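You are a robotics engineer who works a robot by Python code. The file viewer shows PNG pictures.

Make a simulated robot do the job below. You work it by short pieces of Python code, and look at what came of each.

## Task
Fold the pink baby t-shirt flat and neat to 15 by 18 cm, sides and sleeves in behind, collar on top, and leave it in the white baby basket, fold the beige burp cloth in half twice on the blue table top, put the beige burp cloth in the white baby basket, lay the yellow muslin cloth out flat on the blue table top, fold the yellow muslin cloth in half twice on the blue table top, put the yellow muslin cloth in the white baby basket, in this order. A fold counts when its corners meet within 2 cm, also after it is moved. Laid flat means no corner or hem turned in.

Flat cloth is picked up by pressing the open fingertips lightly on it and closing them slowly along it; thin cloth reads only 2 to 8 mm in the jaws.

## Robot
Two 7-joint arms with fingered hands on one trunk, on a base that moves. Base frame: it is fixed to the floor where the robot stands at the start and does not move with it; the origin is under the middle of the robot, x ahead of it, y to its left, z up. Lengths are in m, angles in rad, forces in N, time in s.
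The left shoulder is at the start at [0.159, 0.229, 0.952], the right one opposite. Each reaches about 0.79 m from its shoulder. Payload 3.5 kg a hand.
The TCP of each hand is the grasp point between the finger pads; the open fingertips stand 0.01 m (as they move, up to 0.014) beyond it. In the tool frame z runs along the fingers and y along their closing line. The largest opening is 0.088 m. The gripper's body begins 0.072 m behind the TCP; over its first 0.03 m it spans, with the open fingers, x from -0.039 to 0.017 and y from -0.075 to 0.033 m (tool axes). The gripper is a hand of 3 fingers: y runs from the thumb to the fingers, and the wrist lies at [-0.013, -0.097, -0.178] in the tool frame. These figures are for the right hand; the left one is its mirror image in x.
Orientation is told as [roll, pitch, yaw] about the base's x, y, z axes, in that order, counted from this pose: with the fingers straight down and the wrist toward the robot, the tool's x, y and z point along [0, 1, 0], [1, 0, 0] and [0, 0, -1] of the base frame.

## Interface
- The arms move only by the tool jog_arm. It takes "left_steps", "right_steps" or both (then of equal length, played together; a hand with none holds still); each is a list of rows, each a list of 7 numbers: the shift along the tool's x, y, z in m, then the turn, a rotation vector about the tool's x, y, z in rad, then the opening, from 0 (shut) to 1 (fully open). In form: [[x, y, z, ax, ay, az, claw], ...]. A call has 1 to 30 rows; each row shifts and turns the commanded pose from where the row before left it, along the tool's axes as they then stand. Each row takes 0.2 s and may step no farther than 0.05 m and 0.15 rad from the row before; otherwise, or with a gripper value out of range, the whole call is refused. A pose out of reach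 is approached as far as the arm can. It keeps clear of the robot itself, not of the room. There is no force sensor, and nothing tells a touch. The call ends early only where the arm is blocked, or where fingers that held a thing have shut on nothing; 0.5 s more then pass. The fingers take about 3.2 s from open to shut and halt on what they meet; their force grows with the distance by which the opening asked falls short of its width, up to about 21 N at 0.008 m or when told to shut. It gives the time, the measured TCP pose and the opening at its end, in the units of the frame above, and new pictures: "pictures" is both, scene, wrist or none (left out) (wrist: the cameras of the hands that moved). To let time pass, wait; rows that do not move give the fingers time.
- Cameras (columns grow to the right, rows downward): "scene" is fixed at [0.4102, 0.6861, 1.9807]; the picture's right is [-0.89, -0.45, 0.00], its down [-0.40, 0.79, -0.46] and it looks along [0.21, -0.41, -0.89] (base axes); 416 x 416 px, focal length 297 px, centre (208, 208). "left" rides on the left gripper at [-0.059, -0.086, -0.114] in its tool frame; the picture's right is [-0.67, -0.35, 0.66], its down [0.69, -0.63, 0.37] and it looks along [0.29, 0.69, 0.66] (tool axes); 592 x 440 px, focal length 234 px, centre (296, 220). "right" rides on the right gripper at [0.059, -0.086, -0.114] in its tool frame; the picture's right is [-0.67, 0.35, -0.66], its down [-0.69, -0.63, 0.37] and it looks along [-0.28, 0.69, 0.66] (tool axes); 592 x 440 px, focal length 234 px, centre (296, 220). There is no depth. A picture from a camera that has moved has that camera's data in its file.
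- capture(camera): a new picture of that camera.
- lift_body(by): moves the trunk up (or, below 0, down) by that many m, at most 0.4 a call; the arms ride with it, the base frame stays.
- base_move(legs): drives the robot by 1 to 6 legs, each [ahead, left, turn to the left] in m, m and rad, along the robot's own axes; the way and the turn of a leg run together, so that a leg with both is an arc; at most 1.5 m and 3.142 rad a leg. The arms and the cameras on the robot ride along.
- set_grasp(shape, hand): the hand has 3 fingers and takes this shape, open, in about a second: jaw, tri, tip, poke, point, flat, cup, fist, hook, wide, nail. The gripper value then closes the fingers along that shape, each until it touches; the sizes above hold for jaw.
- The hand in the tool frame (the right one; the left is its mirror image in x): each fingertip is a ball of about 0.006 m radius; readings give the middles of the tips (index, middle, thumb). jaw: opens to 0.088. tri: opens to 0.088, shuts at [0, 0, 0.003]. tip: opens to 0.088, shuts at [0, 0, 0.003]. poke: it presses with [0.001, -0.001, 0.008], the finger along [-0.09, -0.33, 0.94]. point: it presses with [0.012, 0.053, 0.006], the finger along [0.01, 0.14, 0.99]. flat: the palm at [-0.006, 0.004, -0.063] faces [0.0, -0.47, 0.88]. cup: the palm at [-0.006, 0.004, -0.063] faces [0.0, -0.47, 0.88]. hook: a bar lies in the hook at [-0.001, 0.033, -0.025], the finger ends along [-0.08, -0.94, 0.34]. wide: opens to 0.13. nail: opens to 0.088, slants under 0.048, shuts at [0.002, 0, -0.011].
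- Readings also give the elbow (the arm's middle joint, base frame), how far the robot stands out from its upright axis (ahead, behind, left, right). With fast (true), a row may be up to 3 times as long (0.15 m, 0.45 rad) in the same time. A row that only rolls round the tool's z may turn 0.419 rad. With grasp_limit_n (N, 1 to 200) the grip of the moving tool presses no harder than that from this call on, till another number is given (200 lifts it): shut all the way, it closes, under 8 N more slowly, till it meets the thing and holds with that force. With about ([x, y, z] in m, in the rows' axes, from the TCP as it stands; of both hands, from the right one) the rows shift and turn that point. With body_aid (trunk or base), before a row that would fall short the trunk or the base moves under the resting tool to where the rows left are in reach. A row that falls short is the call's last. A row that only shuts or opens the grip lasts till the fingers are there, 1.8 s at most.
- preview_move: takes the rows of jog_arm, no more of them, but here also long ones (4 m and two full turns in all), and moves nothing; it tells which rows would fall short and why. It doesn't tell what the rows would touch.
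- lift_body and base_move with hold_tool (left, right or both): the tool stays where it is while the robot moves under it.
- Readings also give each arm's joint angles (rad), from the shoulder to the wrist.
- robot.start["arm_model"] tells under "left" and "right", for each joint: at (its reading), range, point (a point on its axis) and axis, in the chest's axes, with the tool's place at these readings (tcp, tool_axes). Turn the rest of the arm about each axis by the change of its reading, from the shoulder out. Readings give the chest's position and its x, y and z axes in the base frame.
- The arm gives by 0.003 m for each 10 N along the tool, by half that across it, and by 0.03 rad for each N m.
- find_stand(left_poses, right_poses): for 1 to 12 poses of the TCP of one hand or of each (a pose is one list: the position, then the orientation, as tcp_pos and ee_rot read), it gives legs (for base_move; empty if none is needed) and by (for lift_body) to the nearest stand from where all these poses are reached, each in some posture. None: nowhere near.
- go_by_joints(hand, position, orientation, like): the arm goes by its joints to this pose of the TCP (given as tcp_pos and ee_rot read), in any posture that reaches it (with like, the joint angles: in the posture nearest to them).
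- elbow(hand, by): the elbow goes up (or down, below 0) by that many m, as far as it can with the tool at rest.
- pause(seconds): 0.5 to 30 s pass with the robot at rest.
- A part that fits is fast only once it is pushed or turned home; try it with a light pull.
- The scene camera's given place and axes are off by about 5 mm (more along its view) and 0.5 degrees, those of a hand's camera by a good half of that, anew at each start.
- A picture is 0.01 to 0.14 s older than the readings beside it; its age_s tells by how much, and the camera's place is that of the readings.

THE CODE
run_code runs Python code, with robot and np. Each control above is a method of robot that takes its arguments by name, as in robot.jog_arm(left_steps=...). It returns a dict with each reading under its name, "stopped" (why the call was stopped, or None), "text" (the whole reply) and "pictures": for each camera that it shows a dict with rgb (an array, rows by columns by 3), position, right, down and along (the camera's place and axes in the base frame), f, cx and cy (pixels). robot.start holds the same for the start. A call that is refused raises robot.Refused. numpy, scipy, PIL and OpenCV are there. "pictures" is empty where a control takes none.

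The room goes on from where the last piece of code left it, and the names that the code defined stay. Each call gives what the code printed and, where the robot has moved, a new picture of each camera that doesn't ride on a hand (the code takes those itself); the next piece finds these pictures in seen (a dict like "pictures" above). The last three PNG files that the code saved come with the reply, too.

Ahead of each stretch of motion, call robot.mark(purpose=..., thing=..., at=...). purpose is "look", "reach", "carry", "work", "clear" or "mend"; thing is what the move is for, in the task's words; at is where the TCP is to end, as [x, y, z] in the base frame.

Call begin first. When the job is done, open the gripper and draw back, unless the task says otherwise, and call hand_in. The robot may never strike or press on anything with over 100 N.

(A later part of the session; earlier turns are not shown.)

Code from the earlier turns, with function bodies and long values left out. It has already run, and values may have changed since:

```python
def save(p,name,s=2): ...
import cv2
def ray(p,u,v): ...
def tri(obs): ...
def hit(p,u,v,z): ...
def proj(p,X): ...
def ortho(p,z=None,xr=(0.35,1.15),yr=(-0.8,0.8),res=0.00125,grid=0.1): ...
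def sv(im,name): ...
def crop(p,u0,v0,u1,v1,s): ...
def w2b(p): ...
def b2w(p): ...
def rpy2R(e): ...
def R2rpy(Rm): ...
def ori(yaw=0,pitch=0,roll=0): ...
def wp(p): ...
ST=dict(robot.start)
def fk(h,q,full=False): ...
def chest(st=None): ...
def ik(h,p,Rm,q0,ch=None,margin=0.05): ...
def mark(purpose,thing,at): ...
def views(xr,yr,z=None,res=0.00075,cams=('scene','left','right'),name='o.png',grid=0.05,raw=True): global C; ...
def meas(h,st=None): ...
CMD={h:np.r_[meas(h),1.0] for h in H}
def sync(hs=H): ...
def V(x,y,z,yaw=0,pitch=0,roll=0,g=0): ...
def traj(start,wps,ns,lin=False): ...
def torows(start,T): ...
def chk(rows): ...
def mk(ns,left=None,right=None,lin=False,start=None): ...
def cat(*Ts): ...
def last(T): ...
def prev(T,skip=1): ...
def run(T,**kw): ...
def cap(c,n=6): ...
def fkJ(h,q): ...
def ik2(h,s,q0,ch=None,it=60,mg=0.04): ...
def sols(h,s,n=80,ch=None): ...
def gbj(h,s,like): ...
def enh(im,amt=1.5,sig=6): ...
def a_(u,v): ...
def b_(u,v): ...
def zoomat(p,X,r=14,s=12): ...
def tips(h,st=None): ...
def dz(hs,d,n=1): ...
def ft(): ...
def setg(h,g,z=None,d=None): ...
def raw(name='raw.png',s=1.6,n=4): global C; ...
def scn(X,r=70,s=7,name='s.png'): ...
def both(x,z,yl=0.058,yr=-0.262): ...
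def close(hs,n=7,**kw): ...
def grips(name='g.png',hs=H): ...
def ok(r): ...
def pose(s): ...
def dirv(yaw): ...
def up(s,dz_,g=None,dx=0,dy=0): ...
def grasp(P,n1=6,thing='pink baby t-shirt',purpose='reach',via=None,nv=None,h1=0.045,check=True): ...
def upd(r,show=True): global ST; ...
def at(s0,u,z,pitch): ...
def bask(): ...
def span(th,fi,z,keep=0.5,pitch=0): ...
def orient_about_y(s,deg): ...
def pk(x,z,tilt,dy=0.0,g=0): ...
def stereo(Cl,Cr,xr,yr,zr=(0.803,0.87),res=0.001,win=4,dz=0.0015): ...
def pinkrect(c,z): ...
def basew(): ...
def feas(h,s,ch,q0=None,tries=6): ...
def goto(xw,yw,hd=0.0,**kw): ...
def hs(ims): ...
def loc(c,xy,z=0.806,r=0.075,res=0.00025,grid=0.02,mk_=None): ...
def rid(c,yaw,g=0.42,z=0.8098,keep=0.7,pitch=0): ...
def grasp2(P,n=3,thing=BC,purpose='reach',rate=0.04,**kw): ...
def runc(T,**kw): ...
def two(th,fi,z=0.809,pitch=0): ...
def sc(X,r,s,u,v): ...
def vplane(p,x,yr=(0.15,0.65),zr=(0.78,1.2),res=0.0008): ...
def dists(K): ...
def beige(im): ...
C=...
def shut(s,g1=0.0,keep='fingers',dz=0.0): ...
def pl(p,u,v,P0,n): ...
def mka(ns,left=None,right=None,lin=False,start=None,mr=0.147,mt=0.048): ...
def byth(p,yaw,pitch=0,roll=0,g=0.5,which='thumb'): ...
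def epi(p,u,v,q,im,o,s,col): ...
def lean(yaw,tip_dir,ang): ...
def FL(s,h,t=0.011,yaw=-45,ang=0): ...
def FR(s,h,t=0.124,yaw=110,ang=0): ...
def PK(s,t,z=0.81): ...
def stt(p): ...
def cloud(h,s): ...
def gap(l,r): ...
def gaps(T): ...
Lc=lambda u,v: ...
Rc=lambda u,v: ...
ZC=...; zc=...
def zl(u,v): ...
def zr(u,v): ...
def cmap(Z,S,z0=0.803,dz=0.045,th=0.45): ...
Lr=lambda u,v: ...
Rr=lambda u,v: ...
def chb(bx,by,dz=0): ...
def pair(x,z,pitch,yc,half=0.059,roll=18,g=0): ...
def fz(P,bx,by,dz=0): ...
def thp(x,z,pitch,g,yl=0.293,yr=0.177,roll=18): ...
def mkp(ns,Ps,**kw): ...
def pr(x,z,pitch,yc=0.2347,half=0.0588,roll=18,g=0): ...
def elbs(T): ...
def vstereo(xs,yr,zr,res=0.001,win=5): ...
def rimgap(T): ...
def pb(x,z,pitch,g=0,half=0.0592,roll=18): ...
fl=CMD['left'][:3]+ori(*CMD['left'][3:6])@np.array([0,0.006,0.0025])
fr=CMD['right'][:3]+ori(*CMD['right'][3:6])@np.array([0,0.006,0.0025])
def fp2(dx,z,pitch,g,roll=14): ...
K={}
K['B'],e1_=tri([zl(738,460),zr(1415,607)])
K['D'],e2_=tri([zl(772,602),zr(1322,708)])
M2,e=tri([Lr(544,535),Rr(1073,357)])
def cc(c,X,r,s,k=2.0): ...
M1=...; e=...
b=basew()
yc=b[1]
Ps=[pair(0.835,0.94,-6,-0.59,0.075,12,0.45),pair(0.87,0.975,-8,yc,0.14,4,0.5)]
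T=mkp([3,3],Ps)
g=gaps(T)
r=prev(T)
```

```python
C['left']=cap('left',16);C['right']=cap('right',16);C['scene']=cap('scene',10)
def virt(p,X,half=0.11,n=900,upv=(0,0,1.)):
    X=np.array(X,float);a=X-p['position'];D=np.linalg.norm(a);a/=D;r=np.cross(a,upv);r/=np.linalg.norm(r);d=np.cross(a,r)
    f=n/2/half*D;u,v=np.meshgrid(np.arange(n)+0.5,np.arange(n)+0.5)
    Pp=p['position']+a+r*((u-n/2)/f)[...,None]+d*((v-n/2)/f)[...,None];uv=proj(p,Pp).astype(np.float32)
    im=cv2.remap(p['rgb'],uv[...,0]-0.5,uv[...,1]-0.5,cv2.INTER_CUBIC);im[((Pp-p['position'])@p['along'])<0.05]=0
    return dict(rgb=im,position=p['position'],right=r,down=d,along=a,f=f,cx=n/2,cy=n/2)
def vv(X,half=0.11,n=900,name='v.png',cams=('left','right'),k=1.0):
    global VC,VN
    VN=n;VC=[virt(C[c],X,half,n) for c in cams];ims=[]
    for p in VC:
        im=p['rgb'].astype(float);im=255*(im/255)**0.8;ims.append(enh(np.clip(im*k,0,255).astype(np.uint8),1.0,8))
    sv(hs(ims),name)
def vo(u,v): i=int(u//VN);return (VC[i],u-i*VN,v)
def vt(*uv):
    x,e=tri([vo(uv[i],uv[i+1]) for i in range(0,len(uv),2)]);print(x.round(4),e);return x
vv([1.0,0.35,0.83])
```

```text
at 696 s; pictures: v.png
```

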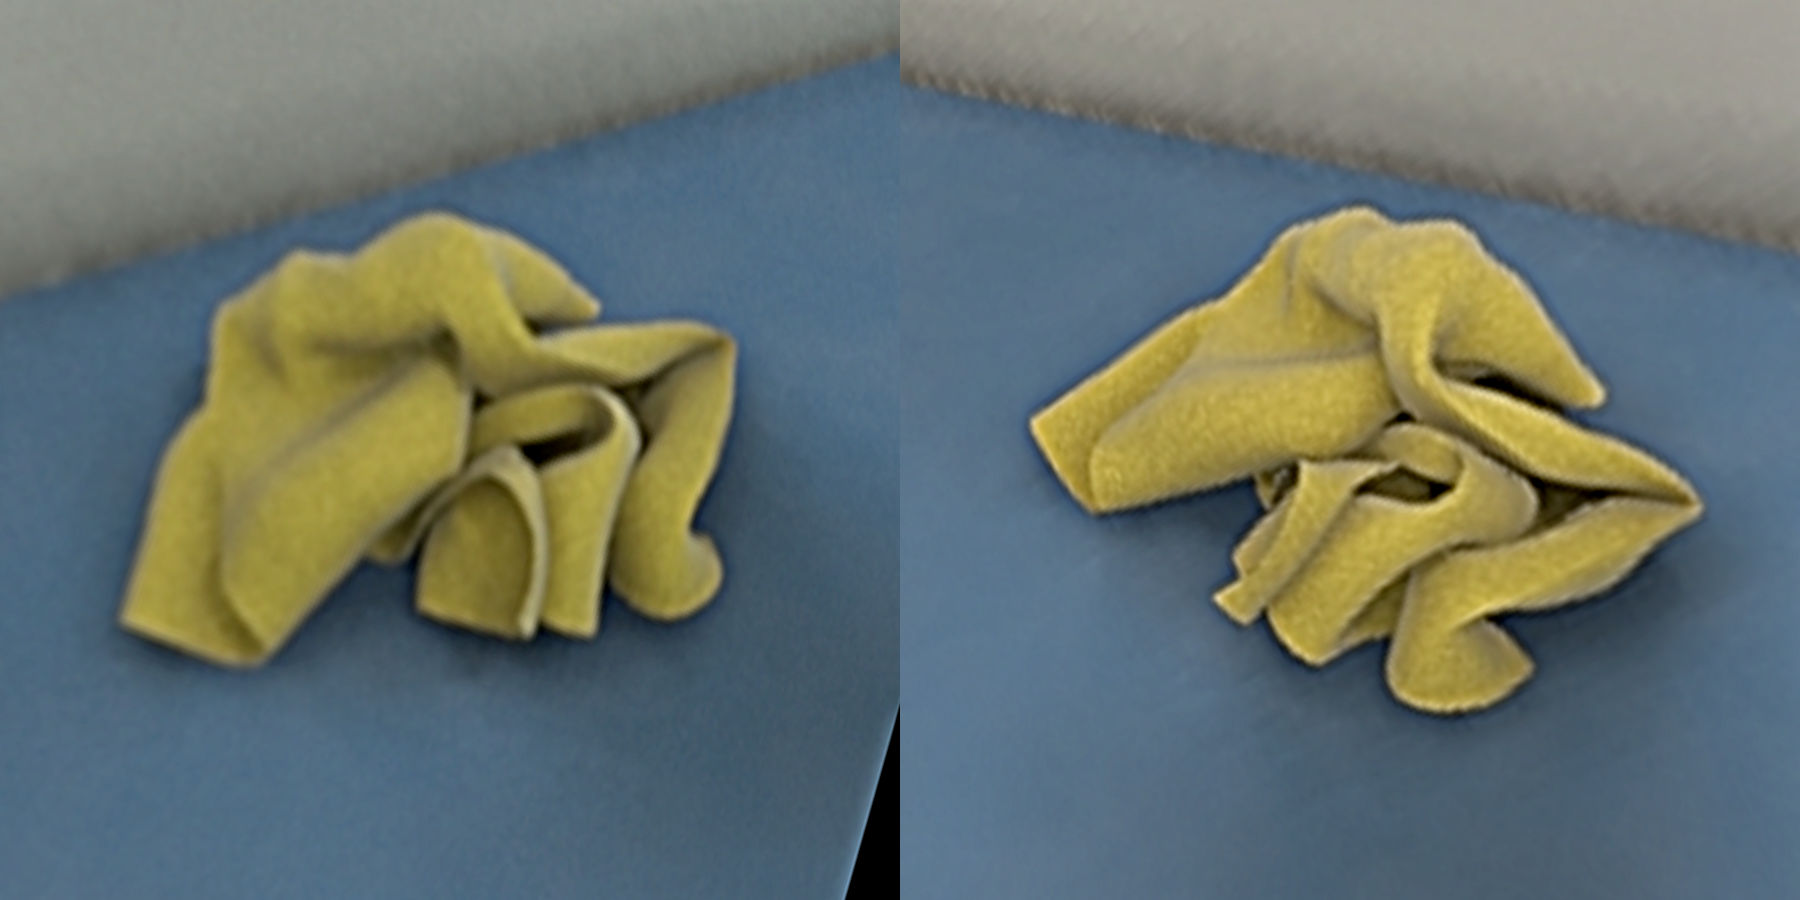

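```python
for nm,uv in dict(Lcorner=(122,622,1032,425),Lfold=(262,662,1098,510),Lfar=(205,405,1215,303),archL=(420,608,1235,555),archL2=(420,608,1215,600),archR=(525,637,1215,600),archR2=(525,637,1248,622),archTop=(505,450,1305,462),mid=(592,635,1320,662),right=(730,340,1700,510),back=(598,305,1602,398),top=(440,215,1360,210)).items():
    print(nm,end=' ');vt(*uv)
sv(hs([loc(c,(1.02,0.35),z=0.815,r=0.11,res=0.00037,grid=0.02) for c in ('scene','left','right')]),'o.png')
```

```text
Lcorner [0.9952 0.4363 0.8154] [0.0007, 0.0007]
Lfold [0.9762 0.4098 0.8099] [0.0018, 0.0018]
Lfar [1.0374 0.3999 0.8332] [0.0, 0.0]
archL [0.9727 0.371  0.812 ] [0.001, 0.001]
archL2 [0.9649 0.3719 0.8128] [0.0048, 0.0048]
archR [0.9395 0.3618 0.837 ] [0.0026, 0.0026]
archR2 [0.9465 0.3571 0.8242] [0.0012, 0.0012]
archTop [0.9701 0.3506 0.8568] [0.0003, 0.0003]
mid [0.9457 0.3401 0.8168] [0.0014, 0.0014]
right [1.0057 0.2658 0.8307] [0.0002, 0.0002]
back [1.0276 0.2942 0.8372] [0.0011, 0.0011]
top [1.006  0.3499 0.897 ] [0.001, 0.001]
at 696 s; pictures: o.png
```

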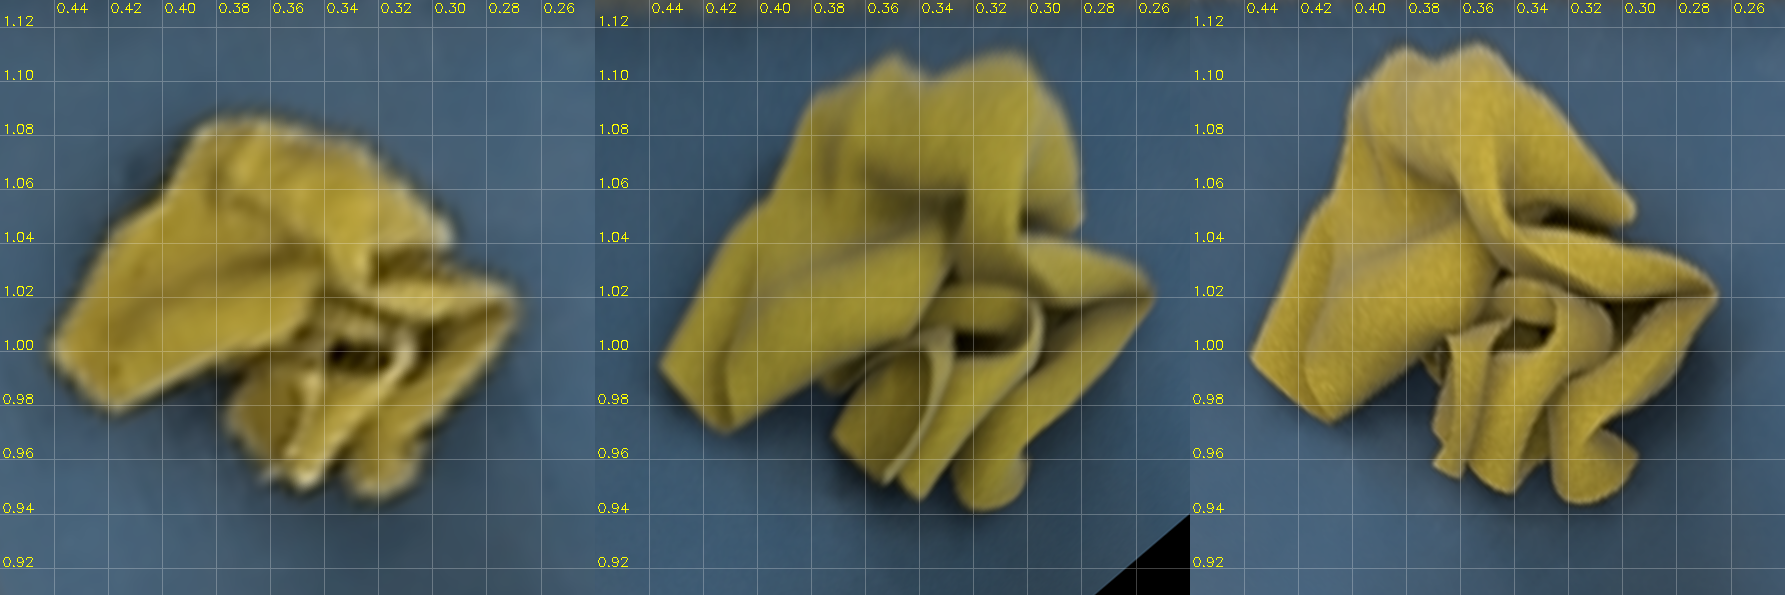

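```python
lA=V(0.955,0.468,0.865,-28,-30,0,0.5);rA=V(0.91,0.262,0.885,22,-22,0,0.5)
T=mka([6],left=[lA],right=[rA]);g=gaps(T);r=prev(T);cp,cR=chest();b0=basew();elbs(T)
if ok(r):
    mark('reach','yellow muslin cloth',lA[:3]);runc(T);raw(n=14);vv([0.985,0.365,0.83],0.10)
```

```text
min gap 0.143 at row 0
left n 7 max step (np.float64(0.031), np.float64(0.133))
right n 7 max step (np.float64(0.021), np.float64(0.091))
every row is in reach
left fingertips at the last pose, as now bent (base frame): [[0.912, 0.567, 0.877], [0.917, 0.58, 0.877], [0.868, 0.59, 0.85]]
right fingertips at the last pose, as now bent (base frame): [[0.891, 0.388, 0.892], [0.898, 0.376, 0.892], [0.849, 0.359, 0.872]]
left elbow min z [0.556 0.686 1.026 0.   ] max err 0.0003
right elbow min z [0.551 0.006 1.026 0.   ] max err 0.0002
t=697.5 stopped: None
  left [0.9574 0.4685 0.8646] [  0.1 -30.  -28.1] w 0.0437 elb [0.554 0.689 1.029] q [1.623, 0.764, -1.398, 1.004, 1.312, -0.251, 0.45]
  right [0.9099 0.261  0.8855] [ -0.3 -22.2  22.1] w 0.042 elb [0.548 0.001 1.026] q [1.566, 0.829, -1.175, 1.325, 1.038, -0.77, 0.963]
   err left [ 2.4  0.5 -0.4 -0.1 -0.   0.1]
   err right [-0.1 -1.   0.5  0.1 -0.2 -0.3]
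at 698 s; pictures: scene, raw.png, v.png
```

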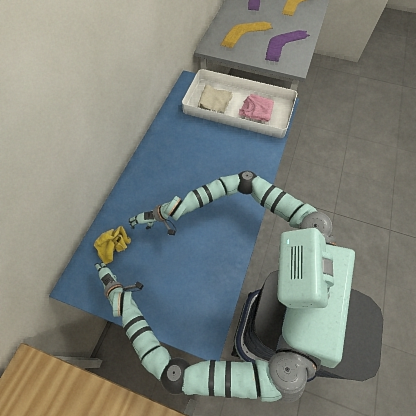

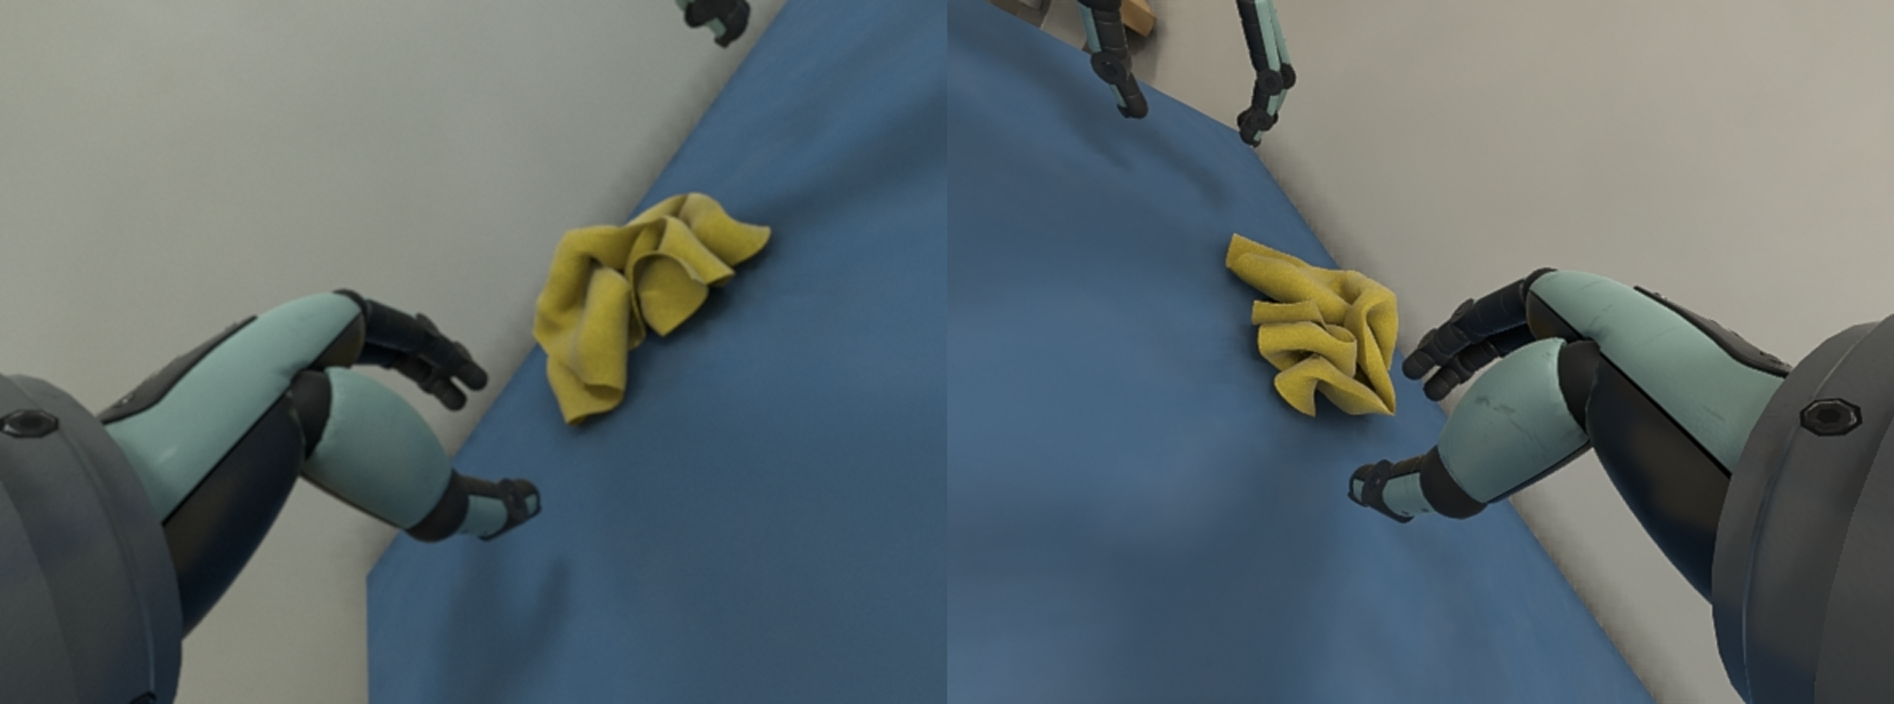

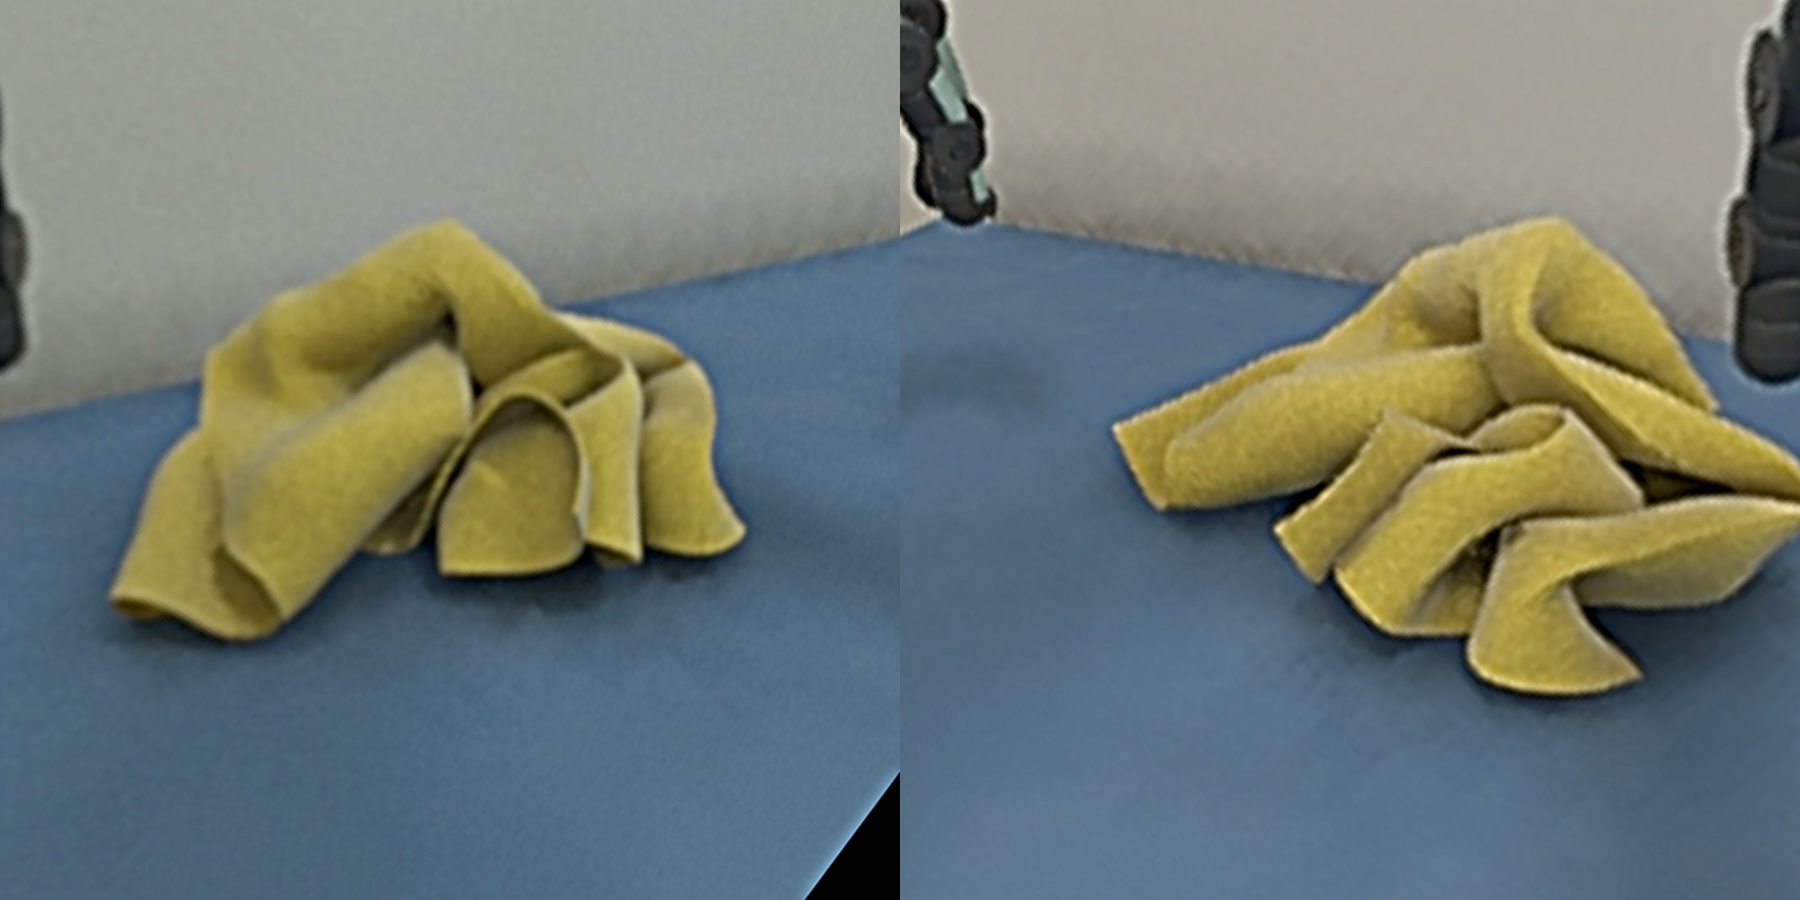

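```python
def epi(u,v,zs=np.arange(0.80,0.92,0.002)):
    p,uu,v_=vo(u,v);o=VC[1] if p is VC[0] else VC[0];d=ray(p,uu,v_);ts=np.arange(0.1,0.6,0.002);P_=p['position']+ts[:,None]*d;return P_,proj(o,P_)+[VN if p is VC[0] else 0,0]
for nm,uv in dict(crest=(520,398,1388,410),corner=(573,515,1278,528),low=(585,548,1320,582),tubeTip=(640,560,1340,575),tubeTip2=(588,542,1340,575),rtip=(745,530,1640,678),rt2=(745,530,1468,660)).items():
    print(nm,end=' ');vt(*uv)
vv([0.955,0.35,0.83],0.045,name='w.png')
```

```text
crest [0.9768 0.353  0.8443] [0.0019, 0.0019]
corner [0.9458 0.363  0.8316] [0.0013, 0.0013]
low [0.9494 0.3557 0.8195] [0.0005, 0.0005]
tubeTip [0.9425 0.3494 0.8226] [0.0047, 0.0047]
tubeTip2 [0.9523 0.3528 0.8194] [0.0012, 0.0012]
rtip [0.9618 0.2932 0.8029] [0.0037, 0.0037]
rt2 [0.9384 0.3208 0.8188] [0.0011, 0.0011]
at 698 s; pictures: w.png
```

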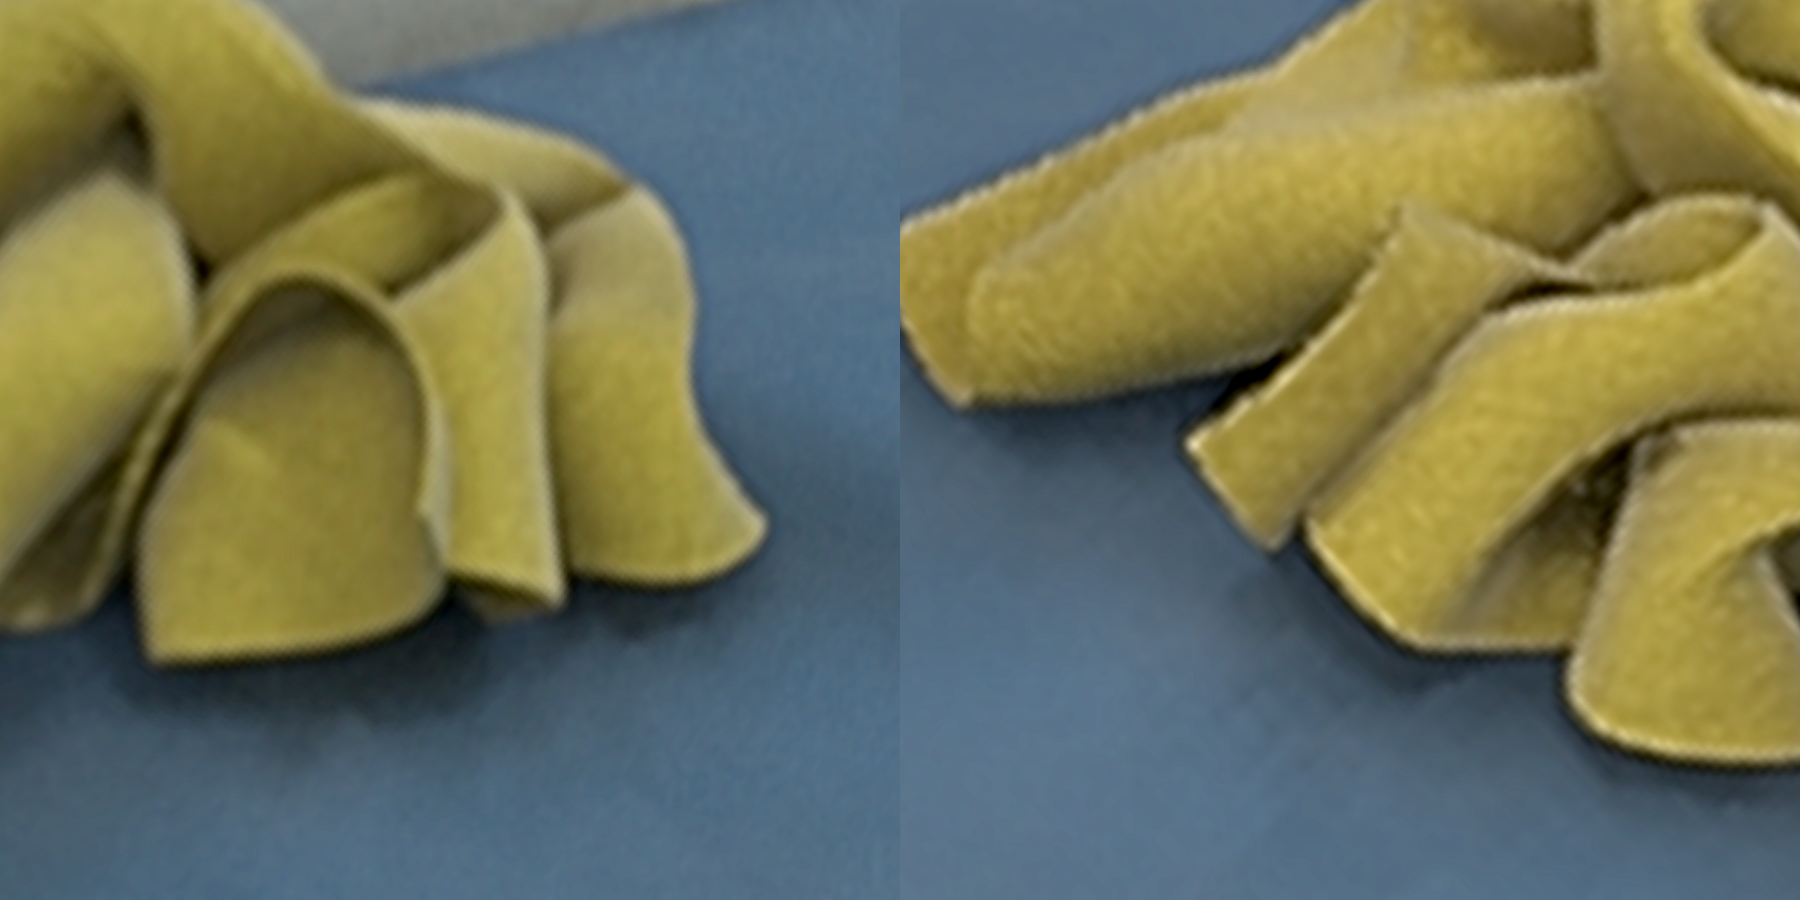

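```python
yw,pt,rl=58,15,-50
Rm=ori(yw,pt,rl);print(Rm.round(2))
cpt=np.array([0.959,0.357,0.835]);thp_=cpt-Rm[:,1]*0.010
g0=byth(thp_-Rm[:,2]*0.05+[0,0,0.012],yw,pt,rl,0.35);g1=byth(thp_-Rm[:,2]*0.022,yw,pt,rl,0.33)
T=mka([6,3],right=[g0,g1]);g=gaps(T);r=prev(T);elbs(T)
print('low',min((cloud('right',s)[:,2]-cloud('right',s)[:,3]).min() for s in T['right']))
print(np.array(T['right'])[:,:3].round(3))
```

```text
[[-0.65  0.51  0.56]
 [ 0.17  0.82 -0.55]
 [-0.74 -0.26 -0.62]]
min gap -0.002 at row 12
right n 16 max step (np.float64(0.017), np.float64(0.142))
right hand would fall short: row 12, 13, 14, 15 (row 12: the arm is stretched; short by 0.005 m and 0.035 rad; the last pose is in reach with the trunk moved by -0.05 m; with body_aid the robot looks for a place from which the rows are in reach)
right fingertips at the last pose, as now bent (base frame): [[0.907, 0.514, 0.835], [0.916, 0.513, 0.845], [0.887, 0.466, 0.853]]
right elbow min z [0.533 0.269 1.013 0.023] max err 0.0232
low 0.8286155770713676
[[0.91  0.264 0.885]
 [0.911 0.27  0.885]
 [0.912 0.28  0.885]
 [0.913 0.292 0.884]
 [0.915 0.306 0.884]
 [0.917 0.321 0.884]
 [0.919 0.336 0.883]
 [0.921 0.351 0.882]
 [0.924 0.365 0.881]
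 [0.926 0.377 0.88 ]
 [0.929 0.387 0.879]
 [0.932 0.393 0.878]
 [0.935 0.395 0.877]
 [0.941 0.391 0.868]
 [0.947 0.383 0.855]
 [0.951 0.379 0.847]]
at 698 s; pictures: scene
```

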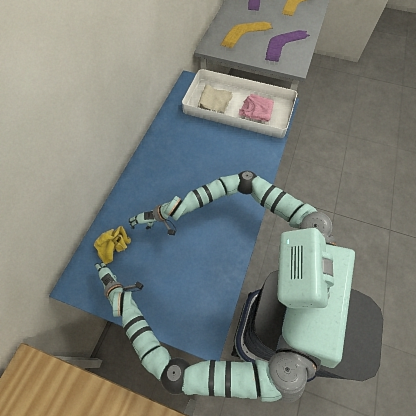

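```python
yw,pt,rl=-102,-10,40
Rm=ori(yw,pt,rl);print(Rm.round(2))
fp_=cpt+Rm[:,1]*0.0105
g0=byth(fp_-Rm[:,2]*0.055,yw,pt,rl,0.33,'fingers');g1=byth(fp_-Rm[:,2]*0.02,yw,pt,rl,0.3,'fingers');g2=byth(fp_,yw,pt,rl,0.3,'fingers')
rB=V(0.875,0.215,0.895,25,-20,0,0.5)
T=mka([7,3],left=[g0,g1],right=[rB,rB]);g=gaps(T);r=prev(cat(T,mka([2],left=[g2],right=[rB],start=last(T))));elbs(T)
print('low',min((cloud('left',s)[:,2]-cloud('left',s)[:,3]).min() for s in list(T['left'])+[g2]))
print(np.array(T['left'])[:,:3].round(3))
```

```text
[[ 0.77 -0.2   0.6 ]
 [-0.05 -0.96 -0.26]
 [ 0.63  0.17 -0.75]]
min gap 0.094 at row 15
left n 19 max step (np.float64(0.017), np.float64(0.138))
right n 19 max step (np.float64(0.006), np.float64(0.007))
left hand would fall short: row 16, 17, 18, 19 (row 16: the arm is stretched; short by 0.017 m and 0.0 rad; the last pose is in reach with the trunk moved by -0.05 m; with body_aid the robot looks for a place from which the rows are in reach)
left fingertips at the last pose, as now bent (base frame): [[0.903, 0.452, 0.835], [0.914, 0.453, 0.844], [0.911, 0.508, 0.829]]
right fingertips at the last pose, as now bent (base frame): [[0.862, 0.339, 0.901], [0.869, 0.327, 0.901], [0.82, 0.307, 0.883]]
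left elbow min z [0.568 0.62  1.006 0.   ] max err 0.0245
right elbow min z [0.551 0.005 1.024 0.   ] max err 0.0002
low 0.8207780125897248
[[0.955 0.467 0.865]
 [0.953 0.464 0.866]
 [0.952 0.46  0.866]
 [0.949 0.454 0.867]
 [0.947 0.448 0.868]
 [0.944 0.44  0.87 ]
 [0.941 0.432 0.871]
 [0.938 0.424 0.872]
 [0.935 0.416 0.873]
 [0.932 0.408 0.874]
 [0.93  0.4   0.875]
 [0.928 0.393 0.876]
 [0.927 0.387 0.876]
 [0.926 0.382 0.877]
 [0.932 0.377 0.87 ]
 [0.942 0.373 0.857]
 [0.947 0.371 0.85 ]]
at 698 s; pictures: scene
```

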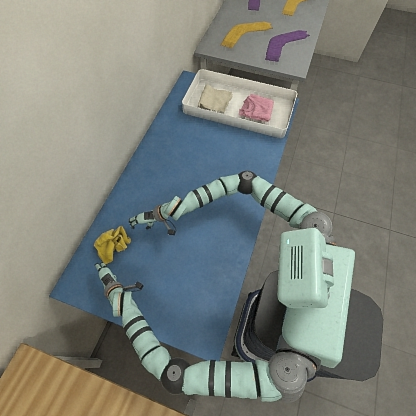

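```python
q0=np.array(ST['left_joint angles'])
for yw,pt,rl in [(-102,-10,52),(-95,-10,48),(-95,-10,55),(-88,-10,50),(-88,-15,55),(-80,-15,48)]:
    Rm=ori(yw,pt,rl);s=byth(cpt+Rm[:,1]*0.0105,yw,pt,rl,0.3,'fingers');q,e,el=ik2('left',s,q0,it=150)
    c=cloud('left',s);print(yw,pt,rl,round(e,4),q.round(2),'low',(c[:,2]-c[:,3]).min().round(3),'cam',c[-8].round(3), 'ang',np.degrees(np.arccos(Rm[:,1]@[-0.47,-0.81,0.35])).round())
```

```text
-102 -10 52 0.0171 [ 1.52  0.27 -0.57  0.37  2.14 -0.92 -2.02] low 0.821 cam [0.854 0.479 0.843 0.018] ang 20.0
-95 -10 48 0.002 [ 1.63  0.23 -0.77  0.19  2.3  -0.84 -1.99] low 0.821 cam [0.842 0.467 0.852 0.018] ang 26.0
-95 -10 55 0.0 [ 1.83  0.35 -2.27  0.54  0.83  0.59  0.1 ] low 0.819 cam [0.839 0.464 0.837 0.018] ang 26.0
-88 -10 50 0.0003 [ 1.91  0.34 -2.39  0.62  1.01  0.47  0.2 ] low 0.821 cam [0.828 0.451 0.848 0.018] ang 33.0
-88 -15 55 0.0002 [ 1.76  0.45 -1.91  0.72  0.91  0.33 -0.08] low 0.81 cam [0.826 0.449 0.828 0.018] ang 31.0
-80 -15 48 0.0001 [ 1.86  0.42 -2.1   0.75  1.17  0.24  0.01] low 0.818 cam [0.817 0.434 0.843 0.018] ang 39.0
at 698 s; pictures: none, as the robot has not moved
```

```python
mark('reach','yellow muslin cloth',cpt)
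r=robot.lift_body(by=-0.07,hold_tool='both');upd(r);sync();print(ST['chest position'],ST['stands out'],ST['trunk travel left (down, up)'])
yw,pt,rl=-100,-10,42
Rm=ori(yw,pt,rl);fp_=cpt+Rm[:,1]*0.0105
g0=byth(fp_-Rm[:,2]*0.055,yw,pt,rl,0.33,'fingers');g1=byth(fp_-Rm[:,2]*0.022,yw,pt,rl,0.3,'fingers');g2=byth(fp_,yw,pt,rl,0.3,'fingers')
T=mka([7,3],left=[g0,g1],right=[rB,rB]);g=gaps(T);TT=cat(T,mka([2],left=[g2],right=[rB],start=last(T)));r=prev(TT);elbs(TT)
if ok(r):
    runc(T);raw(n=10);vv([0.955,0.355,0.84],0.06)
```

```text
t=699.3 stopped: None
  left [0.955  0.468  0.8668] [  0.1 -30.  -28. ] w 0.0437 elb [0.572 0.732 0.979] q [1.801, 0.988, -1.264, 1.333, 1.197, -0.531, 0.735]
  right [0.9097 0.2616 0.8862] [ -0.3 -22.2  22.1] w 0.042 elb [ 0.574 -0.022  0.982] q [1.798, 0.993, -1.117, 1.534, 1.206, -0.997, 1.047]
[0.2037, 0.3829, 0.9669] [0.84, 0.24, 0.44, 0.44] [-0.065, 0.39]
min gap 0.093 at row 14
left n 18 max step (np.float64(0.016), np.float64(0.146))
right n 18 max step (np.float64(0.007), np.float64(0.008))
every row is in reach
left fingertips at the last pose, as now bent (base frame): [[0.903, 0.452, 0.833], [0.914, 0.453, 0.843], [0.909, 0.508, 0.828]]
right fingertips at the last pose, as now bent (base frame): [[0.862, 0.339, 0.9], [0.869, 0.327, 0.899], [0.82, 0.307, 0.882]]
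left elbow min z [0.607 0.614 0.935 0.   ] max err 0.0001
right elbow min z [ 0.576 -0.02   0.98   0.   ] max err 0.0001
t=703.6 stopped: None
  left [0.9448 0.3708 0.85  ] [ 41.9  -9.9 -99.9] w 0.0281 elb [0.603 0.645 0.936] q [1.738, 0.637, -0.904, 0.925, 2.121, -0.96, -1.281]
  right [0.8757 0.214  0.8938] [  0.5 -19.8  24.6] w 0.042 elb [ 0.543 -0.068  0.993] q [1.761, 1.18, -1.086, 1.679, 1.377, -0.981, 0.927]
   err left [-0.1 -0.5 -1.4  0.1  0.1 -0.1]
   err right [ 0.7 -1.  -1.2 -0.4  0.2  0.5]
at 704 s; pictures: scene, raw.png, v.png
```

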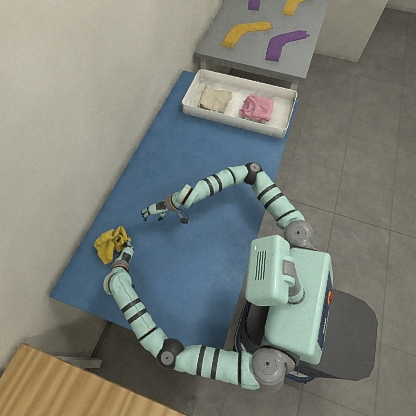

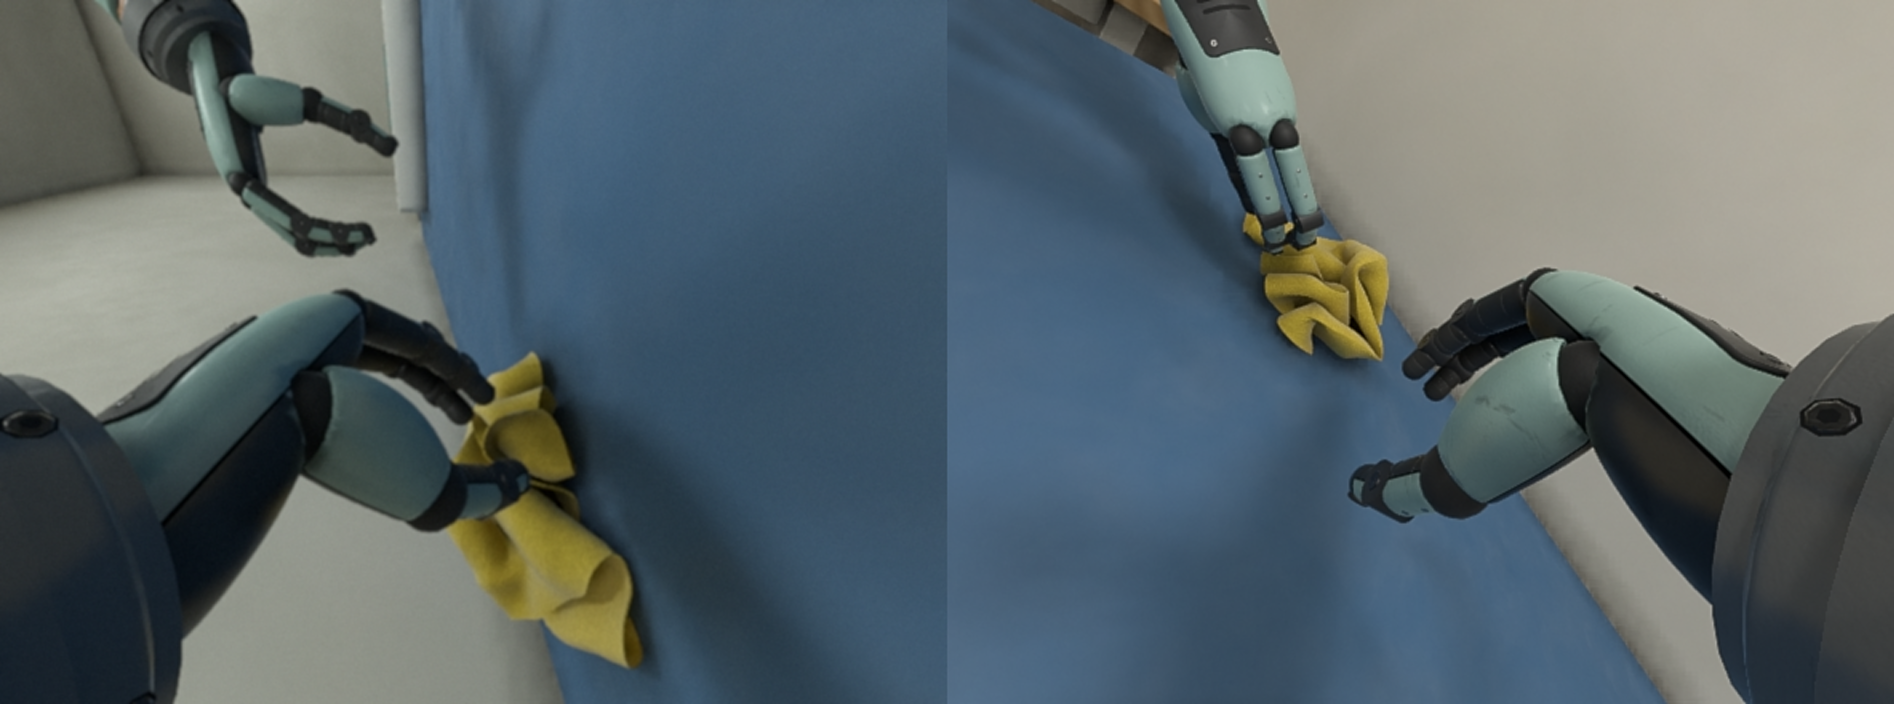

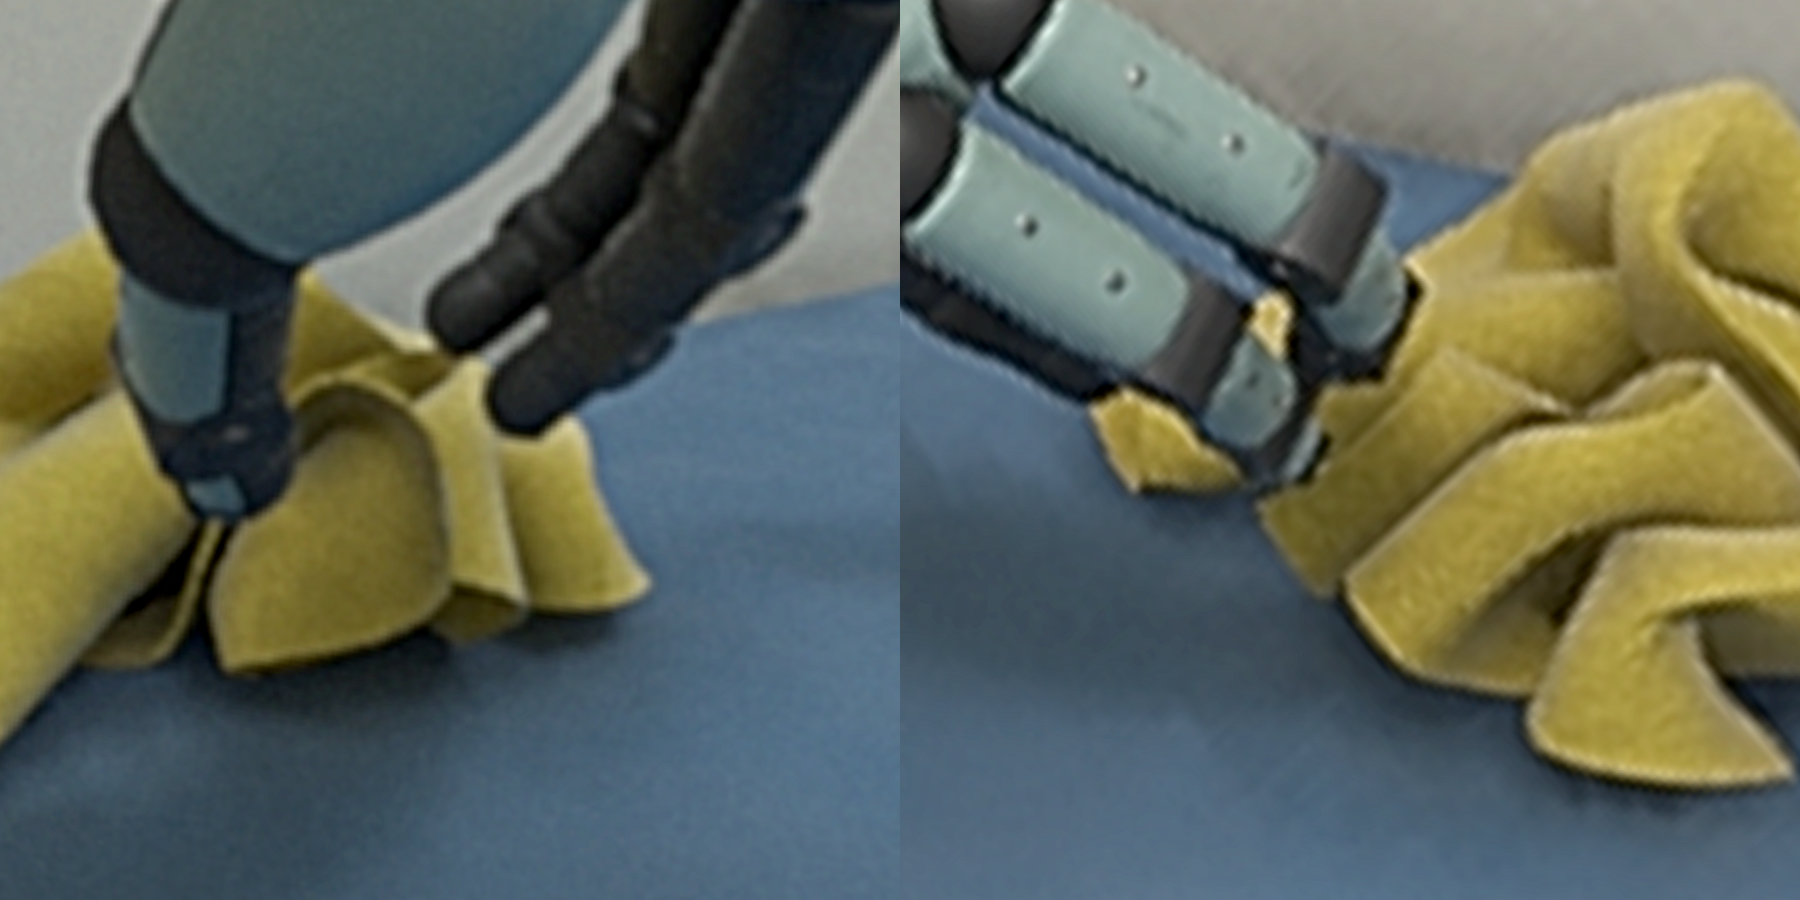

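```python
fp_=np.array([0.9585,0.357,0.8335])+Rm[:,1]*0.009
g2=byth(fp_,yw,pt,rl,0.28,'fingers');g3=byth(fp_-Rm[:,1]*0.004,yw,pt,rl,0.0,'fingers')
T=mka([3,6,2],left=[g2,g3,g3],lin=True);r=prev(T)
if ok(r):
    runc(T);ft();raw(n=4);vv([0.955,0.355,0.84],0.06)
```

```text
left n 11 max step (np.float64(0.008), np.float64(0.0))
every row is in reach
left fingertips at the last pose, as now bent (base frame): [[0.903, 0.453, 0.831], [0.913, 0.454, 0.841], [0.908, 0.492, 0.829]]
t=706.3 stopped: None
  left [0.9577 0.358  0.8339] [ 41.9  -9.9 -99.9] w 0.0 elb [0.606 0.616 0.932] q [1.752, 0.541, -0.876, 0.768, 2.133, -0.974, -1.377]
  right [0.8757 0.214  0.8938] [  0.5 -19.8  24.6] w 0.042 elb [ 0.543 -0.068  0.993] q [1.761, 1.18, -1.086, 1.681, 1.377, -0.981, 0.927]
   err left [ 0.6 -0.6 -1.3  0.1  0.1 -0.1]
   left [-0.0059  0.0016  0.0028  0.0097 -0.0012  0.0027  0.0001 -0.0035  0.004 ] tipz [0.8282 0.8381 0.8304]
   right [ 0.0047  0.0266  0.0043 -0.0083  0.0269  0.0033  0.0001 -0.0277  0.0023] tipz [0.8988 0.8997 0.8822]
at 707 s; pictures: scene, raw.png, v.png
```

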